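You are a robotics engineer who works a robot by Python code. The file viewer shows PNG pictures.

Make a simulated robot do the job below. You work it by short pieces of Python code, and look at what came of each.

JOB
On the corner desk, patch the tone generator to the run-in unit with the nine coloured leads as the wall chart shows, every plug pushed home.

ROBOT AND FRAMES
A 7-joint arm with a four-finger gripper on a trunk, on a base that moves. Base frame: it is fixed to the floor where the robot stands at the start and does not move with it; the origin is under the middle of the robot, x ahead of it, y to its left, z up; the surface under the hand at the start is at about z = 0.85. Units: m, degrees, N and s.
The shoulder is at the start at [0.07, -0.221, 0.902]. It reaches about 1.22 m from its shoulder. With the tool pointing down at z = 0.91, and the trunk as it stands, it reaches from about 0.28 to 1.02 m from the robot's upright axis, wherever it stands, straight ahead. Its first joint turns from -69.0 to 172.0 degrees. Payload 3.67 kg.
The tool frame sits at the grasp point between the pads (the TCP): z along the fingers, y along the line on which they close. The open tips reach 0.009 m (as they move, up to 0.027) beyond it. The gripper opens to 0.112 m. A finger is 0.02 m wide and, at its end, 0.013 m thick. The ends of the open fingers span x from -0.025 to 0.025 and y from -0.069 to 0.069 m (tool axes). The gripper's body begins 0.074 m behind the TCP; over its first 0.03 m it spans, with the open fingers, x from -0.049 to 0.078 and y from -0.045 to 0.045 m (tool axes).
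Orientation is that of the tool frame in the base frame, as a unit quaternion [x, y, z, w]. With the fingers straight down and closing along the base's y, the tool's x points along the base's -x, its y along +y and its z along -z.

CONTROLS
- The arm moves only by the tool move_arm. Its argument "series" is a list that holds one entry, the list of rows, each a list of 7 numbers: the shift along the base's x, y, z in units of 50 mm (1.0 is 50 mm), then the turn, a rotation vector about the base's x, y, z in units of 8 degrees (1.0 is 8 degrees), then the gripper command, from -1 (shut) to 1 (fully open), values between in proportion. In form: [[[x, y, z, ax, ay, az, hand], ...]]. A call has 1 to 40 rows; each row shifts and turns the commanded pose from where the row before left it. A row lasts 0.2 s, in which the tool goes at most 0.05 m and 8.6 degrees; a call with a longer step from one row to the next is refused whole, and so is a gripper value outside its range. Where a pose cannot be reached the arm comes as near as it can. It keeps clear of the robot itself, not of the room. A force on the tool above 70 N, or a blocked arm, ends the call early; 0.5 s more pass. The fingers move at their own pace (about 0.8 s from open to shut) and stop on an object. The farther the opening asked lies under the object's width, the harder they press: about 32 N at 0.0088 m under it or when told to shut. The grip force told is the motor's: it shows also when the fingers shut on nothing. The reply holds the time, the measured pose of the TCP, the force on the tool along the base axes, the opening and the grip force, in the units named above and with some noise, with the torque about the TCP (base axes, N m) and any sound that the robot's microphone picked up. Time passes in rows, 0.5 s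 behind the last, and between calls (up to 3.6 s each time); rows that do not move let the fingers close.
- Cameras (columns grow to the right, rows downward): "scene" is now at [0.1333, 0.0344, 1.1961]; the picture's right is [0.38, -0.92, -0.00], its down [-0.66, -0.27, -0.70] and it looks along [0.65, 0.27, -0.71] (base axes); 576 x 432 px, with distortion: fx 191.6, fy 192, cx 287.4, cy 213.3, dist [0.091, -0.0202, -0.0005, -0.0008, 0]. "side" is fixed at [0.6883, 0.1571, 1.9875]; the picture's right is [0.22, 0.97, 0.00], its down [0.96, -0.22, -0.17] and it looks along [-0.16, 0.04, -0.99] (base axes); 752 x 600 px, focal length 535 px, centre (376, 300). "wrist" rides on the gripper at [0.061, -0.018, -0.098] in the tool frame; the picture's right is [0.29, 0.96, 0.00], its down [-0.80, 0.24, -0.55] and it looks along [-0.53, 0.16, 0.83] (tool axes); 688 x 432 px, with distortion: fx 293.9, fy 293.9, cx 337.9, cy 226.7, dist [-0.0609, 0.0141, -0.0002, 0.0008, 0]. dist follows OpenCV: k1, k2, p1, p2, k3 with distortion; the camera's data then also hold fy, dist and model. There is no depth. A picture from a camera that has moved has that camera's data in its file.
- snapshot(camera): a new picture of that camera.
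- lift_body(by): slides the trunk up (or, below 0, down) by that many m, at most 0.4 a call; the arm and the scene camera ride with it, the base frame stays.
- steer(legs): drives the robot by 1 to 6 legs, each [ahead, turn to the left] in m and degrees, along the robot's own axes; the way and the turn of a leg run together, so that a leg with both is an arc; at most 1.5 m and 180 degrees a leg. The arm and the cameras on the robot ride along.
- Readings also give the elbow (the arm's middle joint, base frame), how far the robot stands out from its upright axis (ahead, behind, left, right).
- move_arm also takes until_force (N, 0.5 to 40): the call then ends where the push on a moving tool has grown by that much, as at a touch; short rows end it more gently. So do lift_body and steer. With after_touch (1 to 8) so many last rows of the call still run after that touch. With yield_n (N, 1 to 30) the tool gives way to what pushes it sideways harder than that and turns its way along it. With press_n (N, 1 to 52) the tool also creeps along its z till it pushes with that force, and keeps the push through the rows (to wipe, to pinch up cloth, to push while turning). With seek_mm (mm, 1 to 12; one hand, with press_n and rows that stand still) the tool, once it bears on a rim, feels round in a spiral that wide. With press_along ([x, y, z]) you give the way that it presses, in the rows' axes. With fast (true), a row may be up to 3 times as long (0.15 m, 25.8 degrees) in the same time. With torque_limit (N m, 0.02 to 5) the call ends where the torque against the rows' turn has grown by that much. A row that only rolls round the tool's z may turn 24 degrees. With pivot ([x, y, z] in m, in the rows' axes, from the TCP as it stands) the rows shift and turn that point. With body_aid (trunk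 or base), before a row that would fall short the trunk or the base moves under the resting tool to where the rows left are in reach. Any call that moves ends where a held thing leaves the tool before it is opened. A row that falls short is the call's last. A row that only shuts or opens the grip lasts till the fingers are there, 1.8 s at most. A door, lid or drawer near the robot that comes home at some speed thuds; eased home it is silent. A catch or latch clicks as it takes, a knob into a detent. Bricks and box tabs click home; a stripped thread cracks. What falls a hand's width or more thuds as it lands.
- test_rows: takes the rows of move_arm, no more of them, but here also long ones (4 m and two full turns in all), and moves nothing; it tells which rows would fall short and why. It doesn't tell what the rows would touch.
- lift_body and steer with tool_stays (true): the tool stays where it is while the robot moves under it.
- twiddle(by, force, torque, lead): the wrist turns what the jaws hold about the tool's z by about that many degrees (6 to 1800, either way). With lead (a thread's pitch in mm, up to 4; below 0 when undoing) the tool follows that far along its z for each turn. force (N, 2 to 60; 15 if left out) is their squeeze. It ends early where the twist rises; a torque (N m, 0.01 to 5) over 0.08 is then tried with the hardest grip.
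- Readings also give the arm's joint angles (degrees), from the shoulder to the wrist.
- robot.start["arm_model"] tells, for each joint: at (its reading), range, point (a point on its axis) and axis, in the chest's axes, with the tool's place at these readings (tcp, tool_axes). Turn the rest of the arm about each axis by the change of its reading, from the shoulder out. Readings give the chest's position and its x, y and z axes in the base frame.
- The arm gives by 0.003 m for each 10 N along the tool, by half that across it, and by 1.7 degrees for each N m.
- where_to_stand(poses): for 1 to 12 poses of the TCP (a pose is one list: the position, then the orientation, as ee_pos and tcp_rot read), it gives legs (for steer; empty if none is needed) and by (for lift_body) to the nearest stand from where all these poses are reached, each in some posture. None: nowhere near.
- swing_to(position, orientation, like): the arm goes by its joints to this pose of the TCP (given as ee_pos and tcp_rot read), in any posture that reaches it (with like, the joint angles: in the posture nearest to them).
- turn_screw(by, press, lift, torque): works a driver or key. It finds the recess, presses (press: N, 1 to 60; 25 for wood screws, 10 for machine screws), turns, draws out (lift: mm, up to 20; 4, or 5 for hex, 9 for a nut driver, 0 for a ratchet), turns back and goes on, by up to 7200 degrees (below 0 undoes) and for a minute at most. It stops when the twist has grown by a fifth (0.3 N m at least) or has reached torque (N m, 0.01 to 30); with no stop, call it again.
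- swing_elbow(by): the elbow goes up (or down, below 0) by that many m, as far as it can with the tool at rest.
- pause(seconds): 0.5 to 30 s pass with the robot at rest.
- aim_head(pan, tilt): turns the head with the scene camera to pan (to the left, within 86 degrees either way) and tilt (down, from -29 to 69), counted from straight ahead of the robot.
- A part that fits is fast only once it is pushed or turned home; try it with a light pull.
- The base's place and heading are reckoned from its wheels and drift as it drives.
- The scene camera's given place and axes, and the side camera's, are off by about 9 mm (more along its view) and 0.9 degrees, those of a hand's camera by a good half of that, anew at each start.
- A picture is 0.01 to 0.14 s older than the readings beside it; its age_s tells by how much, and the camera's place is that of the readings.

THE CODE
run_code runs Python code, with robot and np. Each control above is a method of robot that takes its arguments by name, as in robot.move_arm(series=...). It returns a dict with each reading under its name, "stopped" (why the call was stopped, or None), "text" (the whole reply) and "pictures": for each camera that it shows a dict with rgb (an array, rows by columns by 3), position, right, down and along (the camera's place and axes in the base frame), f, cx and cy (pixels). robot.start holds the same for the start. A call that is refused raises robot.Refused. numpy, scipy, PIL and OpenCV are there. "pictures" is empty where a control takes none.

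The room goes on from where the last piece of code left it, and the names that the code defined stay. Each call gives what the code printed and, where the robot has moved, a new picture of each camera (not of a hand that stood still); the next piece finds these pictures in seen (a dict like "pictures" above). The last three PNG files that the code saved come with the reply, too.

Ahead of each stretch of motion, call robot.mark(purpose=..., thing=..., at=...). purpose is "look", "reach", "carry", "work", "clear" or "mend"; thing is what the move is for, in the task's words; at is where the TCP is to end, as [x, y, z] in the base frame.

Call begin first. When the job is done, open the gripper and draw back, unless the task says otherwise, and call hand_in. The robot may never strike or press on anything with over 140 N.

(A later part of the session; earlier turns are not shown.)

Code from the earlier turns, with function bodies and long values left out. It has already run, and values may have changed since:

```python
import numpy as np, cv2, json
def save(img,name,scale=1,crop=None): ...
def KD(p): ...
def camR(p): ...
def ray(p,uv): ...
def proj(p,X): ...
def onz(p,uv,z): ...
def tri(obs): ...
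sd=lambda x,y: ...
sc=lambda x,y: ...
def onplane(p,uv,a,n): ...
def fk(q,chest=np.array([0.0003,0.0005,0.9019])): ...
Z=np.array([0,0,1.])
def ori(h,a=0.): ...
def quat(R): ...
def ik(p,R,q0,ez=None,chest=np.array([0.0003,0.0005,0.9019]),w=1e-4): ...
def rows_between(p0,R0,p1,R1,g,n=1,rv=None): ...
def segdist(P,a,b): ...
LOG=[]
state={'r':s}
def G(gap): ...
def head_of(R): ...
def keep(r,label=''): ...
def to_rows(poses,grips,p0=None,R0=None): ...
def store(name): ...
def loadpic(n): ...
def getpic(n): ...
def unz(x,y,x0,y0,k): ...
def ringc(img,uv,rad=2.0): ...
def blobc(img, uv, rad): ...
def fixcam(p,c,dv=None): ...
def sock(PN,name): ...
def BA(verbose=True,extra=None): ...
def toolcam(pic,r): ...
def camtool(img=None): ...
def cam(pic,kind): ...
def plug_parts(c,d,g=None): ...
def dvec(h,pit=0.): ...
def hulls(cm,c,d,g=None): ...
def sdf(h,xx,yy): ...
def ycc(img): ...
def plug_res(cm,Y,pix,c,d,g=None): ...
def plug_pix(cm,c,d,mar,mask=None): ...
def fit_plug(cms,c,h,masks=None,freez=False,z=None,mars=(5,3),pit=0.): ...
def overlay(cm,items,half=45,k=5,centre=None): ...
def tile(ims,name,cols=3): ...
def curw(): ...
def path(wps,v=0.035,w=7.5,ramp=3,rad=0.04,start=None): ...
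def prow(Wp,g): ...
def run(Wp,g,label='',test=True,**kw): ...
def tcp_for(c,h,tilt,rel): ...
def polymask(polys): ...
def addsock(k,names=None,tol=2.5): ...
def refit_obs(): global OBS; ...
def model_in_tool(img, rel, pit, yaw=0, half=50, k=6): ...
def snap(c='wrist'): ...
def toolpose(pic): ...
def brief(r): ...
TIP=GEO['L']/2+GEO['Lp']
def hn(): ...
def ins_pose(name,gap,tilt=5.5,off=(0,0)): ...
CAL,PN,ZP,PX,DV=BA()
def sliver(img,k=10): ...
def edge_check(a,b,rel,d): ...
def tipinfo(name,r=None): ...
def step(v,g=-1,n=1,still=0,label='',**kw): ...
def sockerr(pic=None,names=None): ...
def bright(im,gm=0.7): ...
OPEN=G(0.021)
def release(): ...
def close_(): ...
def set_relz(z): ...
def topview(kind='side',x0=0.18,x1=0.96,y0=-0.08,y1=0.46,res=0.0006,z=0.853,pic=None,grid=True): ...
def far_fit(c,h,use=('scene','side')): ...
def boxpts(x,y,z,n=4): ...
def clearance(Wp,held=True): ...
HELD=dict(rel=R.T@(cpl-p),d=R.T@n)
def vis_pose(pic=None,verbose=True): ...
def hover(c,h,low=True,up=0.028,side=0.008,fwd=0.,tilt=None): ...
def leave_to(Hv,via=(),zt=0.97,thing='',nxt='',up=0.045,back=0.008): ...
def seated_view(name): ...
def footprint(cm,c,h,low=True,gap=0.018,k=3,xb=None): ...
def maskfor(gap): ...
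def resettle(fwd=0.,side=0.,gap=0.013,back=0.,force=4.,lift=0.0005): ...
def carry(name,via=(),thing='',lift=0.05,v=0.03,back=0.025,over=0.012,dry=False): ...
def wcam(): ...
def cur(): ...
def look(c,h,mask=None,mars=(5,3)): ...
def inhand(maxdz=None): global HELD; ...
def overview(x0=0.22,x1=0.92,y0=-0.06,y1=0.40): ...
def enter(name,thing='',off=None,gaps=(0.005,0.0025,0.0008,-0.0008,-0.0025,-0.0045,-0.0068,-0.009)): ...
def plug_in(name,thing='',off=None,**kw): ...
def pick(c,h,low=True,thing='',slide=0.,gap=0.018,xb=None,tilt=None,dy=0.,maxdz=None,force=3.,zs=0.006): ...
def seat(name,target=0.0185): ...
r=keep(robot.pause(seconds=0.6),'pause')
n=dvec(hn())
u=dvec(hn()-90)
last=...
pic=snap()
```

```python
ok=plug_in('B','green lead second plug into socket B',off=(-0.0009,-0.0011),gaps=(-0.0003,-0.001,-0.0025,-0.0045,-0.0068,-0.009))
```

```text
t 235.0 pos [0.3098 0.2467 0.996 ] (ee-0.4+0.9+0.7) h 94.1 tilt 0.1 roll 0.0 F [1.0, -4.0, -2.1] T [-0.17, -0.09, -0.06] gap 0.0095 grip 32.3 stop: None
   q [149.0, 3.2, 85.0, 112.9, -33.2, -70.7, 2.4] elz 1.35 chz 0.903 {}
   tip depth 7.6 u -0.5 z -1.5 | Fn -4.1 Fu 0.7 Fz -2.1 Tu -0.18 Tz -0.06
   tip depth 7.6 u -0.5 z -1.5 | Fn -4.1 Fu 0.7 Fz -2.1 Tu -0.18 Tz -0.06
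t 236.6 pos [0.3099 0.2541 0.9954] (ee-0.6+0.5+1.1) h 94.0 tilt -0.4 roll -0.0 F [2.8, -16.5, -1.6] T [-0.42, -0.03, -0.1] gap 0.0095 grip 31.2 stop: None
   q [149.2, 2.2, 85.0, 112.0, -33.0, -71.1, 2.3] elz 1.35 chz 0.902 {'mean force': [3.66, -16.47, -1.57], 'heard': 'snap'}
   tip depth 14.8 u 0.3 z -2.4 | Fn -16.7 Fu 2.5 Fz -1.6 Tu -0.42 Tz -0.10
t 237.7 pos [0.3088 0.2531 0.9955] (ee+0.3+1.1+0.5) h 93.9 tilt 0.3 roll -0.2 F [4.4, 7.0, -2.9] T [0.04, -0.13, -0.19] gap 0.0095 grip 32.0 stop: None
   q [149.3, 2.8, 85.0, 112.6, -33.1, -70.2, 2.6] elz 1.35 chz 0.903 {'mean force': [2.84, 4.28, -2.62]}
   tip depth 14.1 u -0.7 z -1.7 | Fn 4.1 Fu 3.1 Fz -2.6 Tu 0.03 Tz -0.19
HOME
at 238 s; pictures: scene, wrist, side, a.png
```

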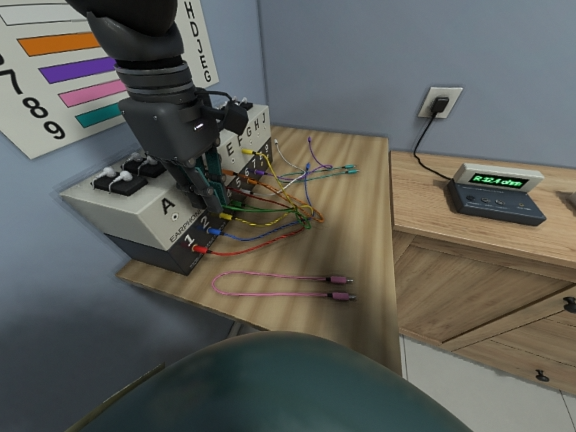

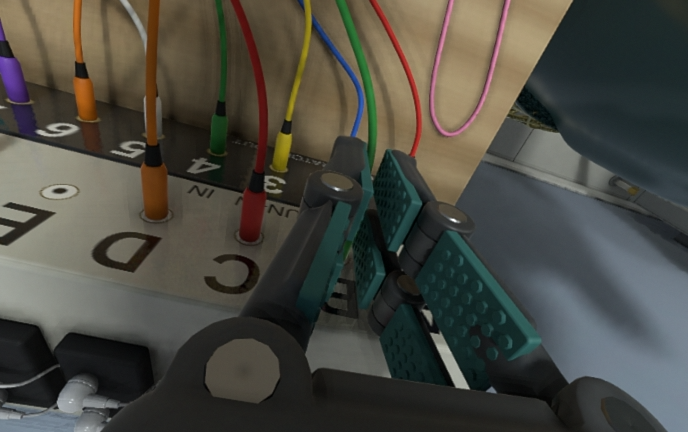

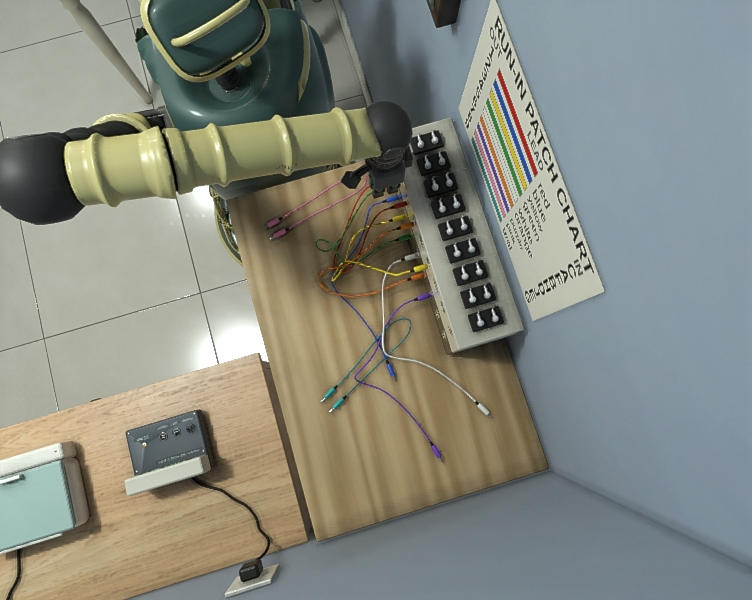

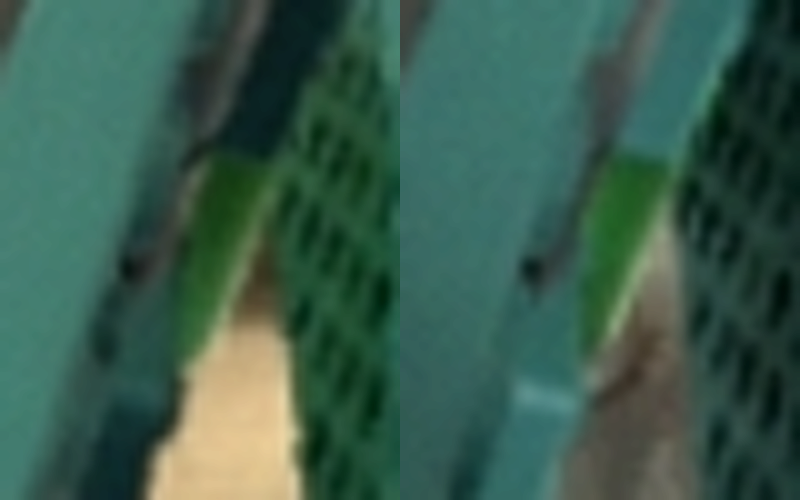

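```python
hb=26.;P1=np.array([0.540,0.155,ZP]);Cb=P1+0.022*dvec(hb)
Hv=hover(Cb,hb,low=False,up=0.030)
r=leave_to(Hv,via=[[0.41,0.17,1.045,70,0]],zt=0.985,thing='green lead second plug',nxt='blue lead cord',up=0.04)
cm,p,R=wcam()
tile([footprint(cm,Cb,hb,False,gap=0.014,k=3),seated_view('B')],'a.png');overview(0.15,0.85,-0.08,0.36)
```

```text
clear [  9  14  30  52  72  85  94 100  99  99 100 102  74  56  49]
t 238.8 pos [0.3085 0.2525 0.9959] (ee-0.4+0.6+0.2) h 93.7 tilt 0.5 roll -0.3 F [0.1, -0.2, 0.3] T [-0.01, -0.01, -0.02] gap 0.0205 grip 0.1 stop: None
   q [149.5, 2.8, 84.9, 112.7, -33.1, -70.0, 2.7] elz 1.35 chz 0.903 {'mean force': [1.02, 0.75, -0.09]}
t 242.4 pos [0.5435 0.146  0.9071] (ee+0.3+0.5+0.4) h 26.1 tilt -0.2 roll 0.4 F [0.4, -0.5, 0.4] T [0.01, 0.03, -0.03] gap 0.0205 grip 0.0 stop: None
   q [149.1, 5.8, 54.7, 108.9, -32.2, -60.6, 40.5] elz 1.34 chz 0.903 {}
at 242 s; pictures: scene, wrist, side, a.png, b.png, c.png
```

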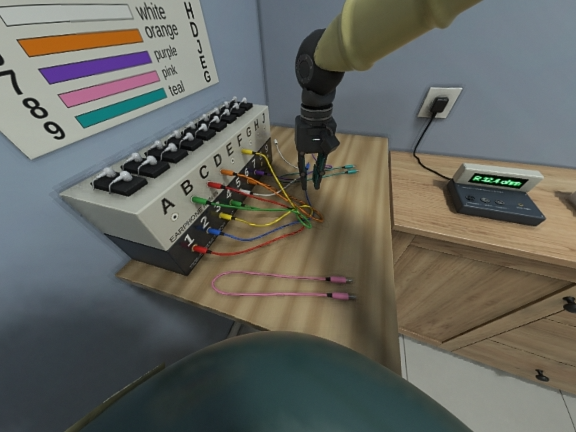

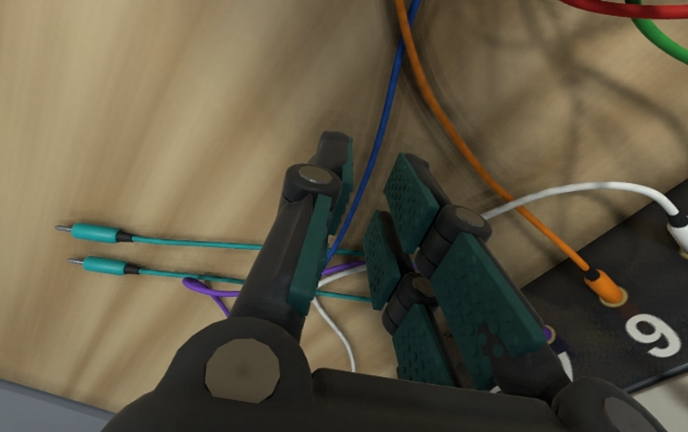

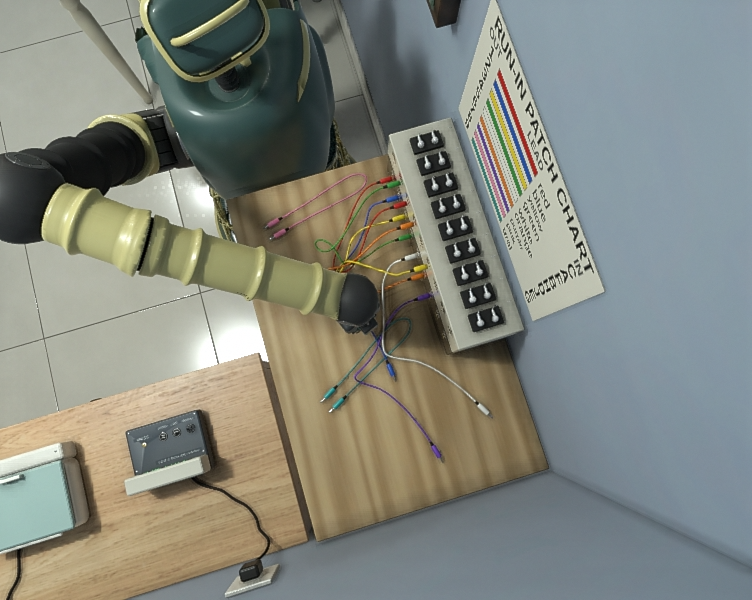

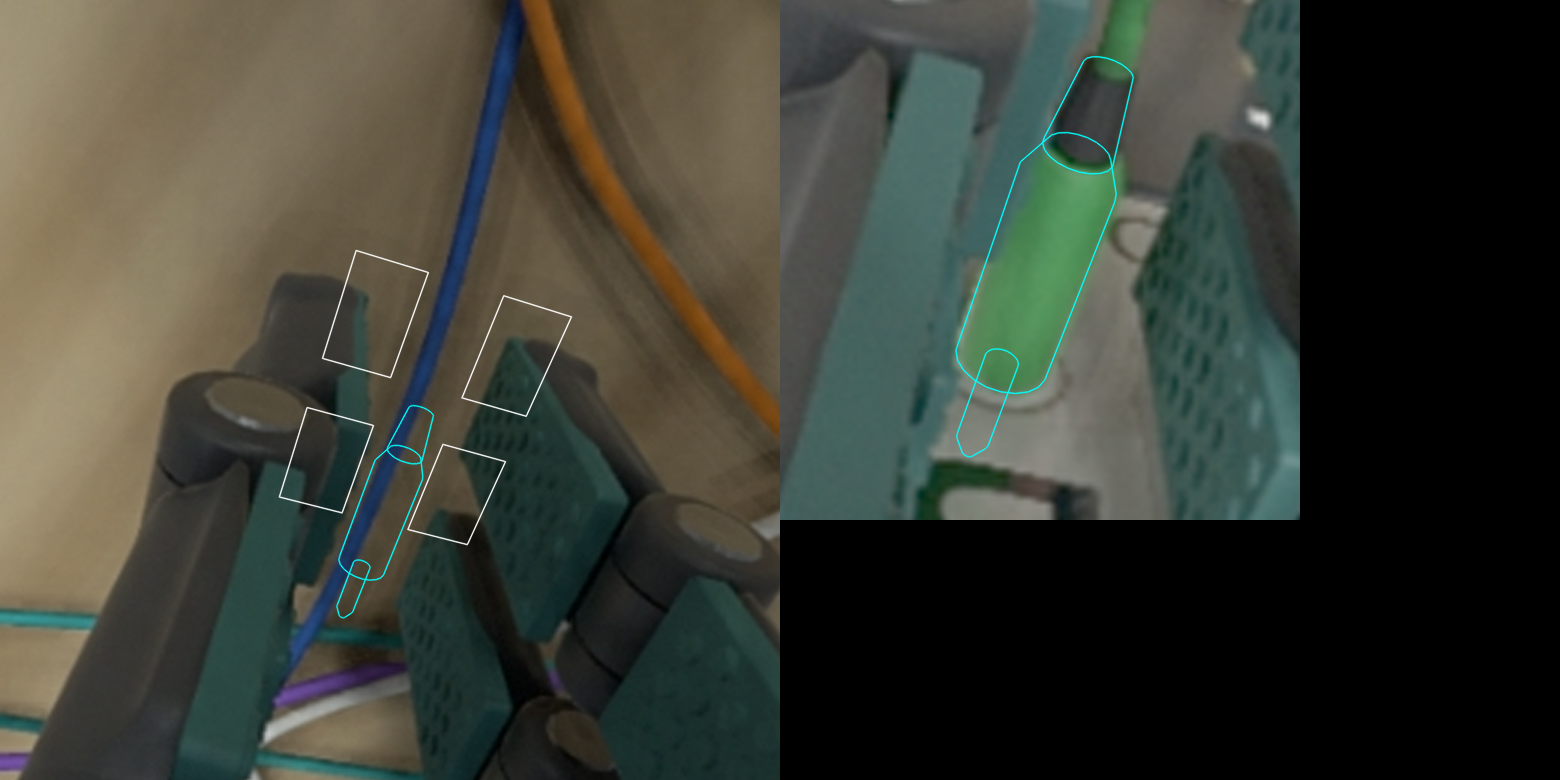

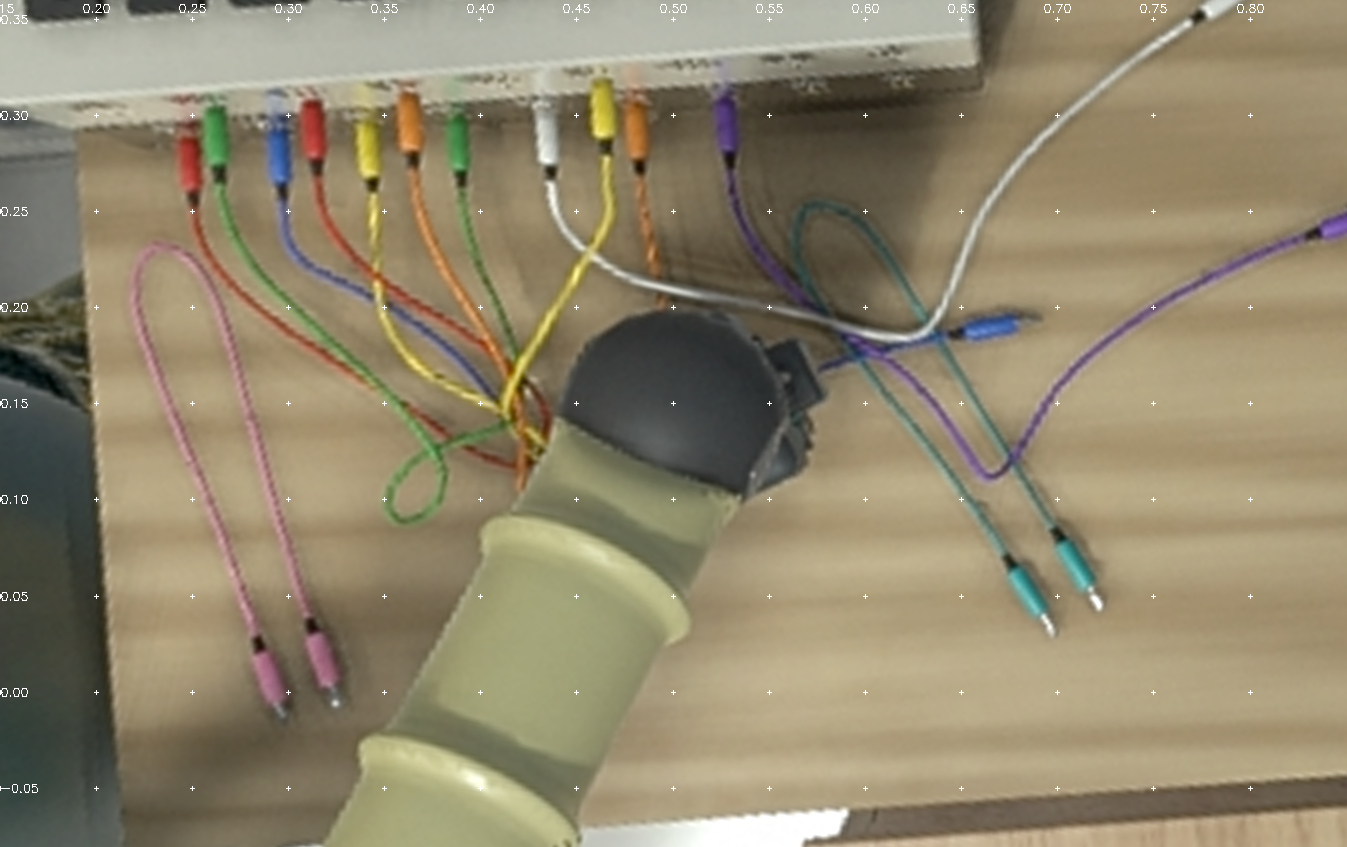

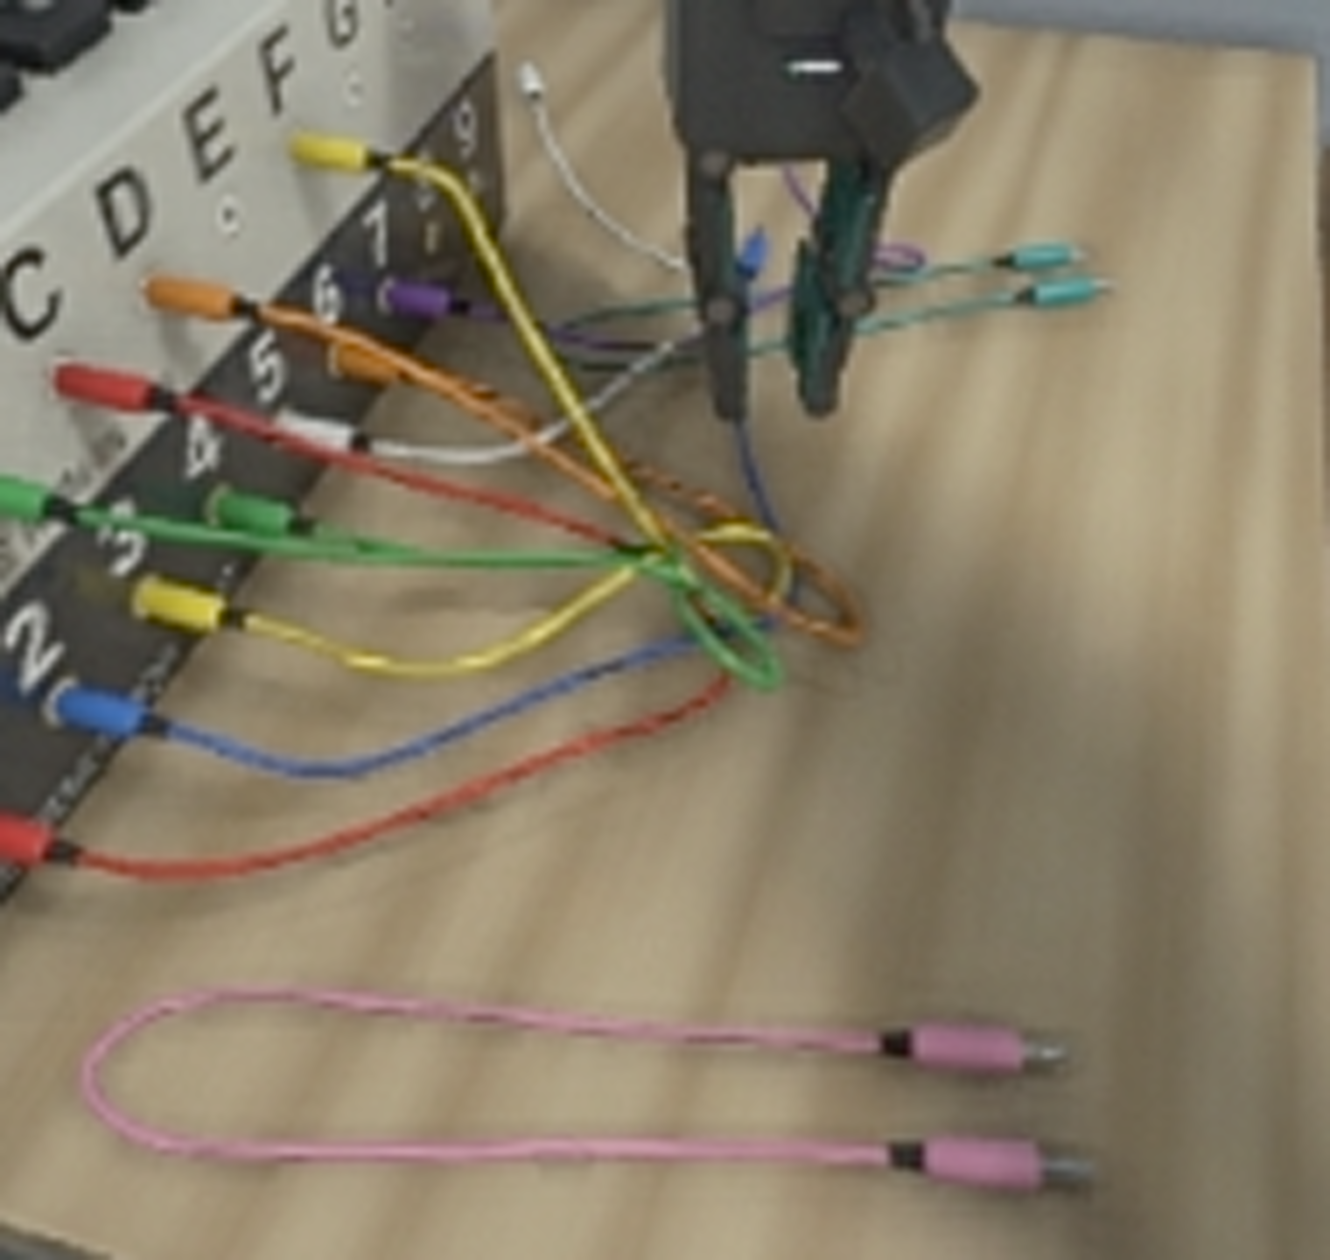

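```python
hb=25.;f=dvec(hb);g=np.r_[P1[:2]+dvec(hb-90)[:2]*0.0008,0.8765]
W1=path([np.r_[g+Z*0.014,hb,0],np.r_[g+Z*0.002,hb,0]],v=0.005,ramp=1,rad=0.004)
W2=np.array([np.r_[g+Z*(0.002-0.0007*(i+1)),hb,0] for i in range(8)])
robot.mark(purpose='reach',thing='blue lead cord',at=g.tolist())
r=keep(robot.move_arm(series=[prow(np.vstack([W1,W2]),G(0.013))],until_force=3.),'touch');state['h']=hb
r=keep(robot.move_arm(series=[[[0,0,0.0004/0.05,0,0,0,0.5*(G(0.013)-1)],[0,0,0,0,0,0,-1]]]),'close')
if 0.001<r['finger_gap']<0.005:
    robot.mark(purpose='work',thing='blue lead, drawn out from under the purple and white leads',at=[0.495,0.03,0.884])
    Wp=path([[0.54,0.115,0.886,25,0],[0.53,0.06,0.886,22,0],[0.495,0.03,0.884,18,0]],v=0.016,rad=0.03)
    r=run(Wp,-1,'drag')
overview(0.3,0.9,-0.08,0.36)
```

```text
t 245.7 pos [0.5407 0.154  0.8767] (ee-0.1+0.6-0.2) h 25.0 tilt -0.3 roll -0.2 F [-0.7, -0.3, 1.1] T [0.04, 0.01, 0.01] gap 0.0128 grip 0.4 stop: stopped in row 14: the force on the tool changed by as much as was asked; the commanded pose now lies on the row's line, as far along as the tool got
   q [148.3, 3.5, 53.4, 110.0, -32.6, -57.2, 42.4] elz 1.34 chz 0.903 {'stopped in row 14': "the force on the tool changed by as much as was asked; the commanded pose now lies on the row's line, as far along as the tool got"}
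t 246.2 pos [0.5409 0.1539 0.8765] (ee-0.1+0.6-0.2) h 25.0 tilt -0.3 roll -0.2 F [-0.3, -0.1, 0.3] T [0.0, 0.01, 0.02] gap 0.0034 grip 32.2 stop: None
   q [148.3, 3.5, 53.4, 110.0, -32.6, -57.1, 42.3] elz 1.33 chz 0.903 {}
t 248.9 pos [0.4946 0.0305 0.8845] (ee-0.6+0.8+0.2) h 18.3 tilt 0.2 roll -0.0 F [-0.9, 0.1, -0.6] T [0.01, -0.03, 0.02] gap 0.0034 grip 31.5 stop: None
   q [156.7, 14.5, 47.2, 124.2, -33.6, -54.2, 45.5] elz 1.36 chz 0.903 {}
at 249 s; pictures: scene, wrist, side, b.png, c.png
```

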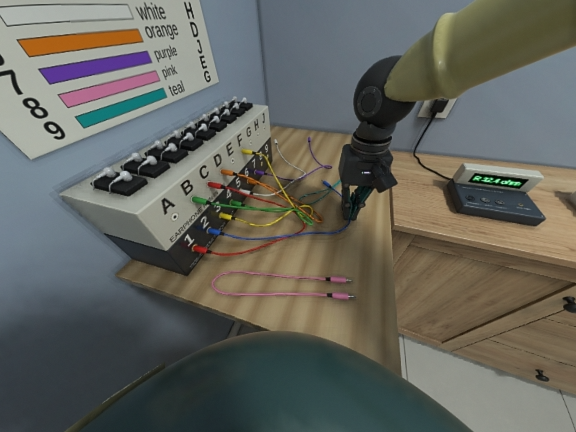

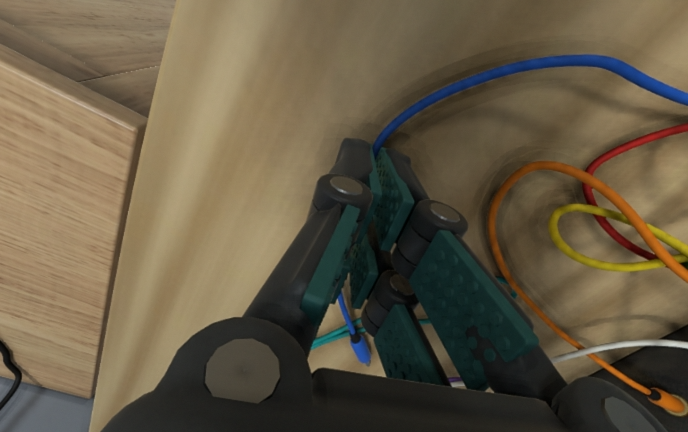

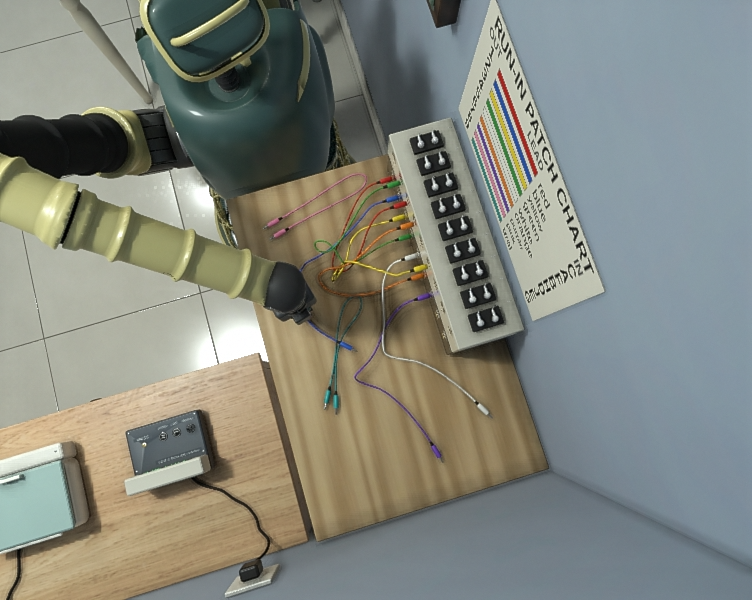

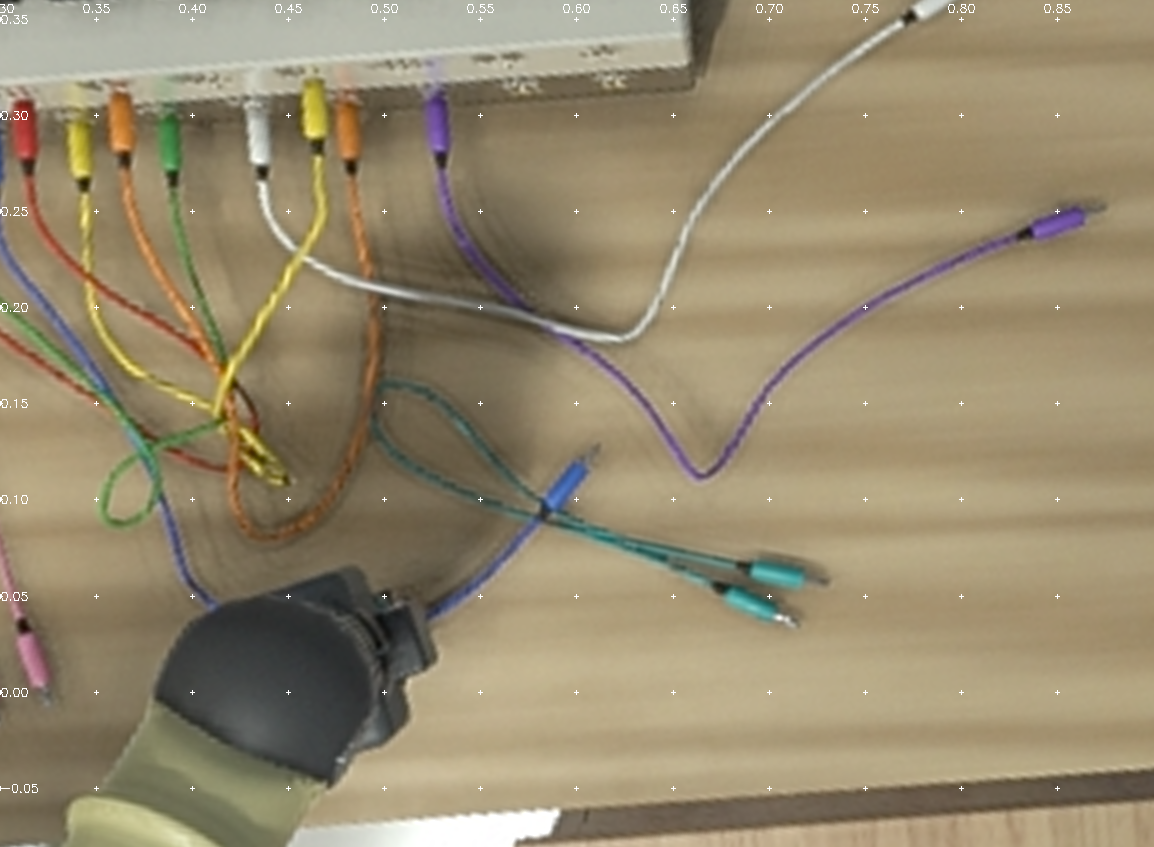

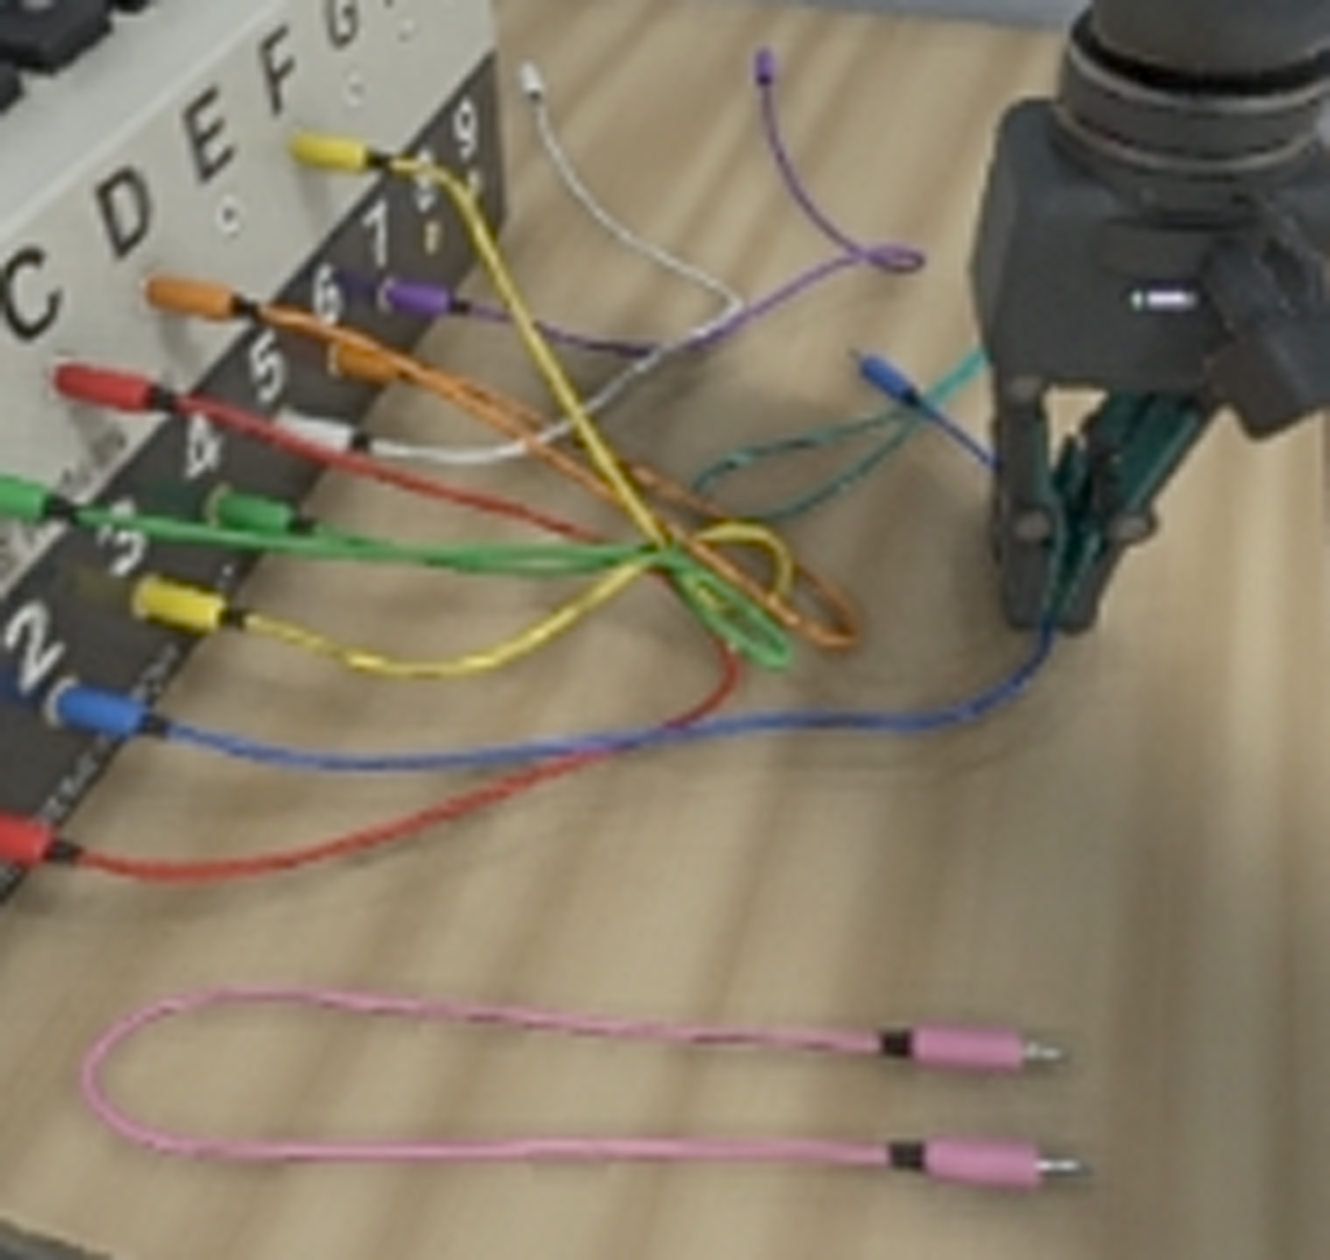

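```python
robot.mark(purpose='carry',thing='blue lead, laid on clear desk',at=[0.445,0.005,0.881])
Wp=path([[0.497,0.032,0.955,20,8],[0.465,0.012,0.96,8,8],[0.445,0.005,0.93,8,3],[0.445,0.005,0.881,8,0]],v=0.022,rad=0.03)
r=run(Wp,-1,'lay')
overview(0.25,0.85,-0.1,0.34)
```

```text
t 251.9 pos [0.4444 0.0052 0.8806] (ee+0.0+0.5+0.5) h 7.9 tilt 0.1 roll -0.0 F [0.4, -0.5, -1.2] T [-0.01, 0.0, -0.01] gap 0.0034 grip 31.4 stop: None
   q [152.9, 23.0, 54.9, 131.2, -42.3, -58.5, 67.2] elz 1.33 chz 0.903 {}
at 252 s; pictures: scene, wrist, side, b.png, c.png
```

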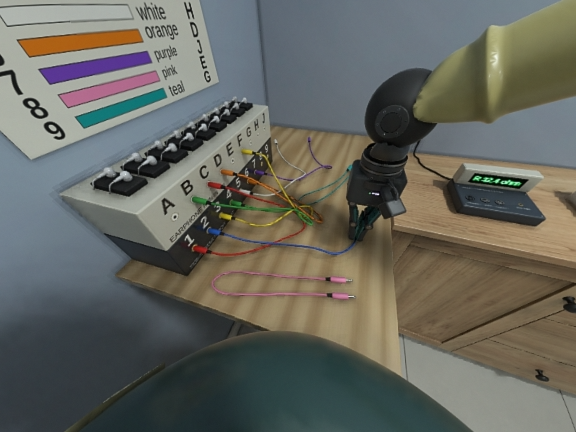

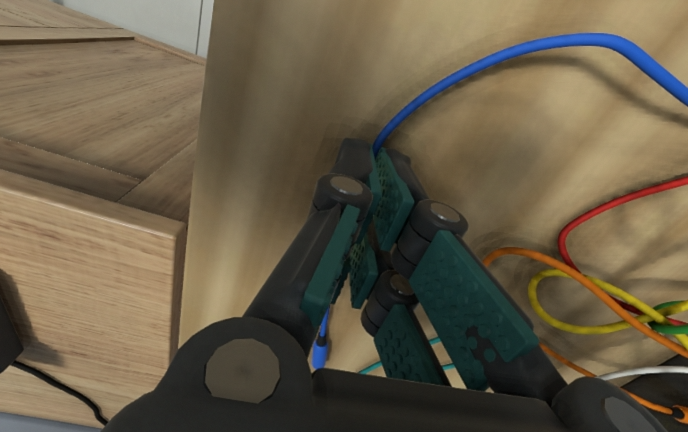

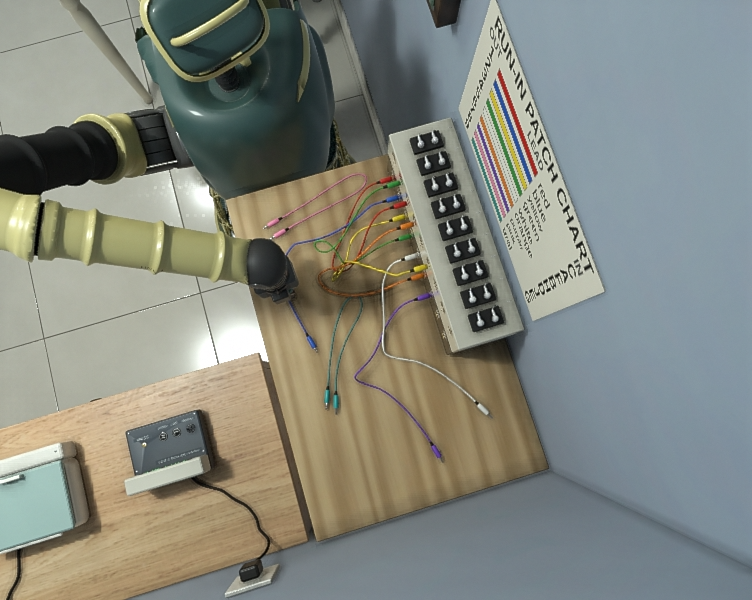

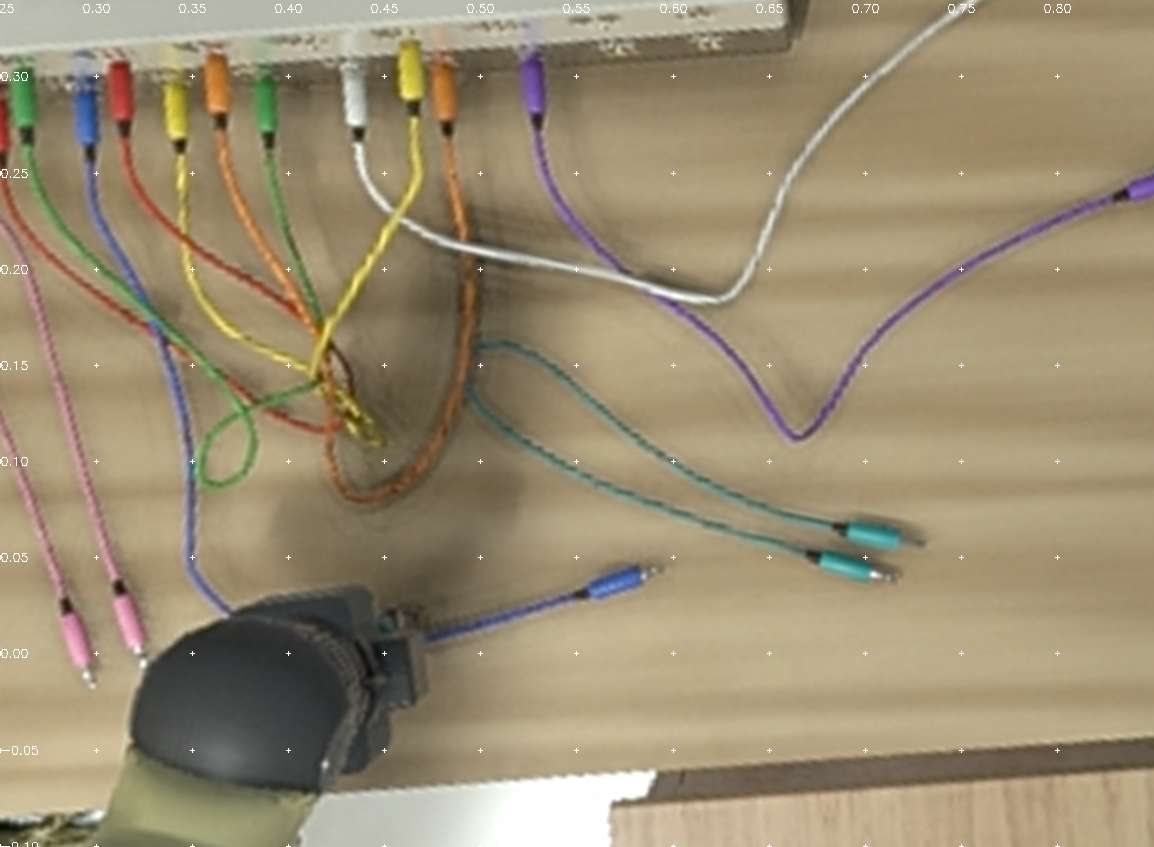

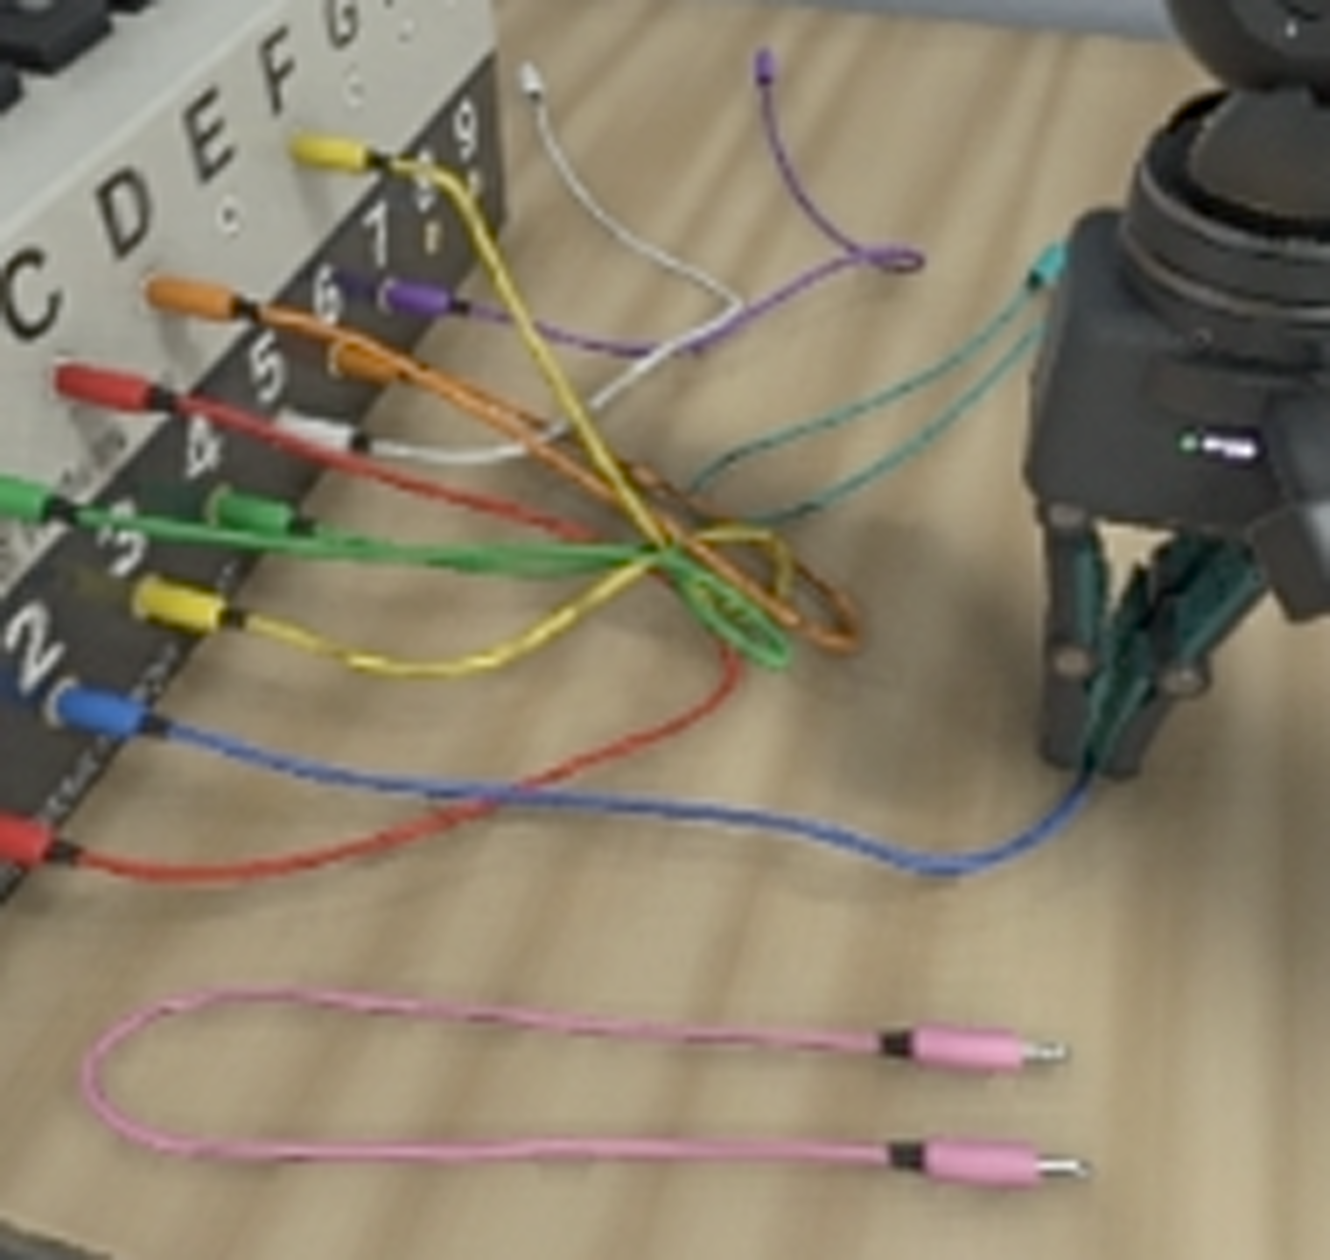

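```python
C,H=far_fit([0.571,0.037],18,use=('side',))
robot.mark(purpose='clear',thing='blue lead cord',at=(cur()[0]+Z*0.03).tolist())
release()
C,H=far_fit(C,H,use=('side',))
Hv=hover(C,H,low=False);c0=curw()
robot.mark(purpose='reach',thing='blue lead second plug',at=Hv[:3].tolist())
r=run(path([c0+[0.004,0,0.035,0,0],Hv+[-0.02,-0.005,0.012,0,0],Hv],v=0.03,rad=0.03),OPEN,'hover')
C,H=far_fit(C,H,use=('side',)) if False else (C,H)
C,H,cm=look(C,H,mars=(8,5,3))
tile([footprint(cm,C,H,False,k=3)],'a.png')
```

```text
far fit [0.5701 0.037  0.8553] h 17.7 err 4.8
t 252.5 pos [0.4453 0.005  0.88  ] (ee-0.4-0.3+0.2) h 8.0 tilt 0.2 roll 0.1 F [0.7, -0.2, -0.3] T [-0.01, 0.01, -0.02] gap 0.0212 grip 0.0 stop: None
   q [152.9, 23.0, 54.9, 131.2, -42.2, -58.4, 67.3] elz 1.33 chz 0.902 {'mean force': [0.24, 0.23, 0.17]}
far fit [0.5697 0.0367 0.8553] h 16.8 err 5.0
t 254.7 pos [0.5509 0.0217 0.9048] (ee+0.5-0.0-0.4) h 16.8 tilt -0.0 roll -0.1 F [-0.5, -0.1, -0.3] T [-0.01, 0.02, 0.0] gap 0.0212 grip 0.1 stop: None
   q [145.4, 21.8, 56.0, 117.2, -44.6, -66.2, 52.5] elz 1.30 chz 0.902 {}
plug [0.57   0.036  0.8553] h 17.3 err 2.2 moved [ 0.3 -0.7  0. ] in tool [-0.0224  0.0082  0.0495]
at 255 s; pictures: scene, wrist, side, a.png
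```

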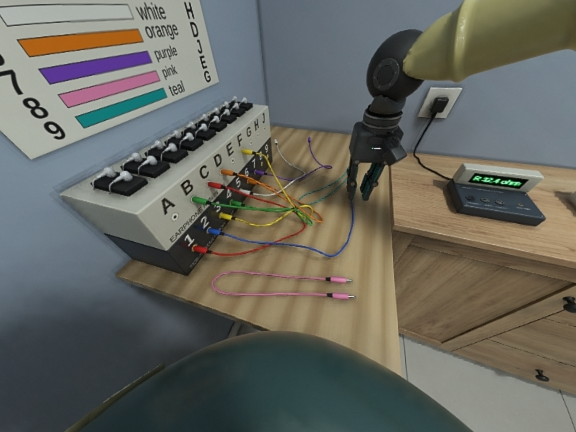

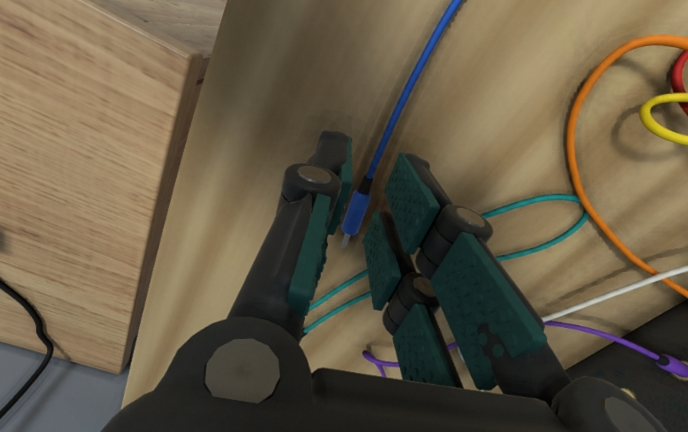

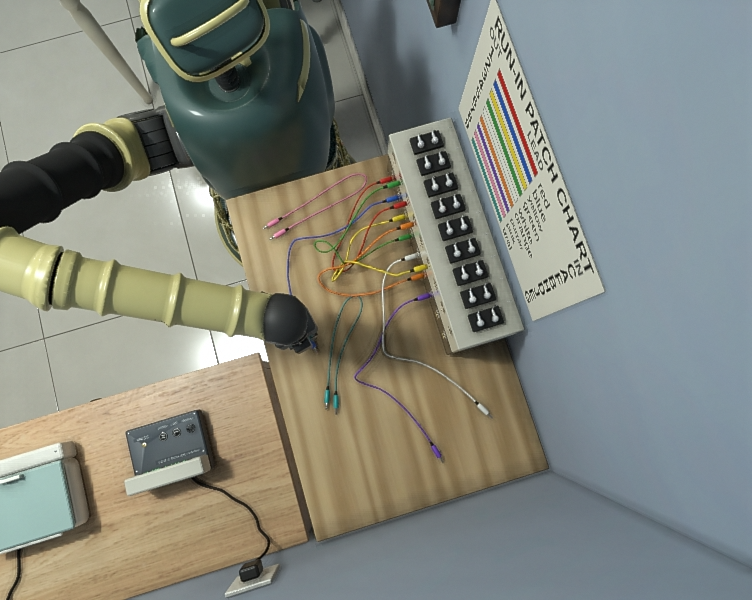

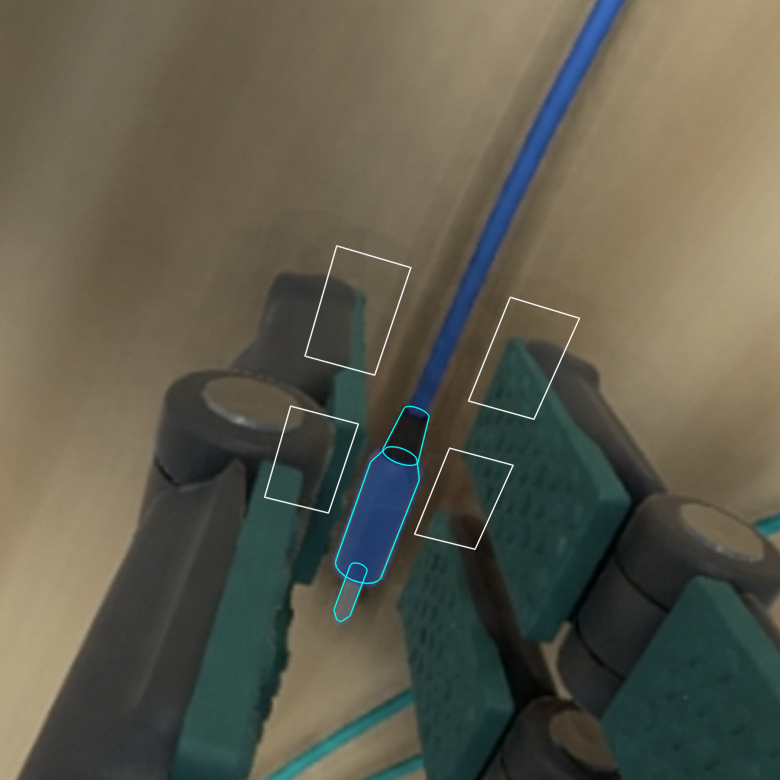

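```python
ok=pick(C,H,False,'blue lead second plug');print(ok,HELD)
if ok: carry('A',[[0.44,0.04,1.02,60,0],[0.30,0.13,1.02,90,0]],thing='blue lead second plug to socket A',lift=0.07,over=0.005,dry=True)
```

```text
t 257.7 pos [0.5497 0.0305 0.877 ] (ee+0.8+0.5+0.3) h 17.4 tilt -0.1 roll -0.1 F [-0.5, 0.2, 0.7] T [0.02, -0.01, -0.01] gap 0.0178 grip 0.1 stop: stopped in row 12: the force on the tool changed by as much as was asked; the commanded pose now lies on the row's line, as far along as the tool got
   q [144.3, 20.2, 54.8, 118.3, -45.9, -63.0, 53.3] elz 1.29 chz 0.902 {'stopped in row 12': "the force on the tool changed by as much as was asked; the commanded pose now lies on the row's line, as far along as the tool got"}
   touch dz 0.5
   in hand [-21.9175   0.4072  21.7594] yaw 0.6 err 2.3 moved [0.5 1.4 0. ]
   z by vision 21.8 by touch 21.5
rel [-21.89    0.5    21.719]
t 258.3 pos [0.5498 0.0302 0.8768] (ee+0.8+0.6+0.3) h 17.4 tilt -0.1 roll -0.1 F [0.0, 0.0, 0.2] T [-0.05, 0.04, -0.03] gap 0.0096 grip 32.0 stop: None
   q [144.3, 20.3, 54.8, 118.3, -45.9, -63.0, 53.2] elz 1.30 chz 0.902 {'mean force': [-0.45, 0.12, 0.55]}
True {'rel': array([-0.0219,  0.0005,  0.0217]), 'd': array([-1.,  0.,  0.])}
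clear [ 24  38  62  89 108 120 133 145 155 161 162 152 134 115  93  68  41  18   4  -1] tilt 0.0
not run
at 258 s; pictures: scene, wrist, side, a.png
```

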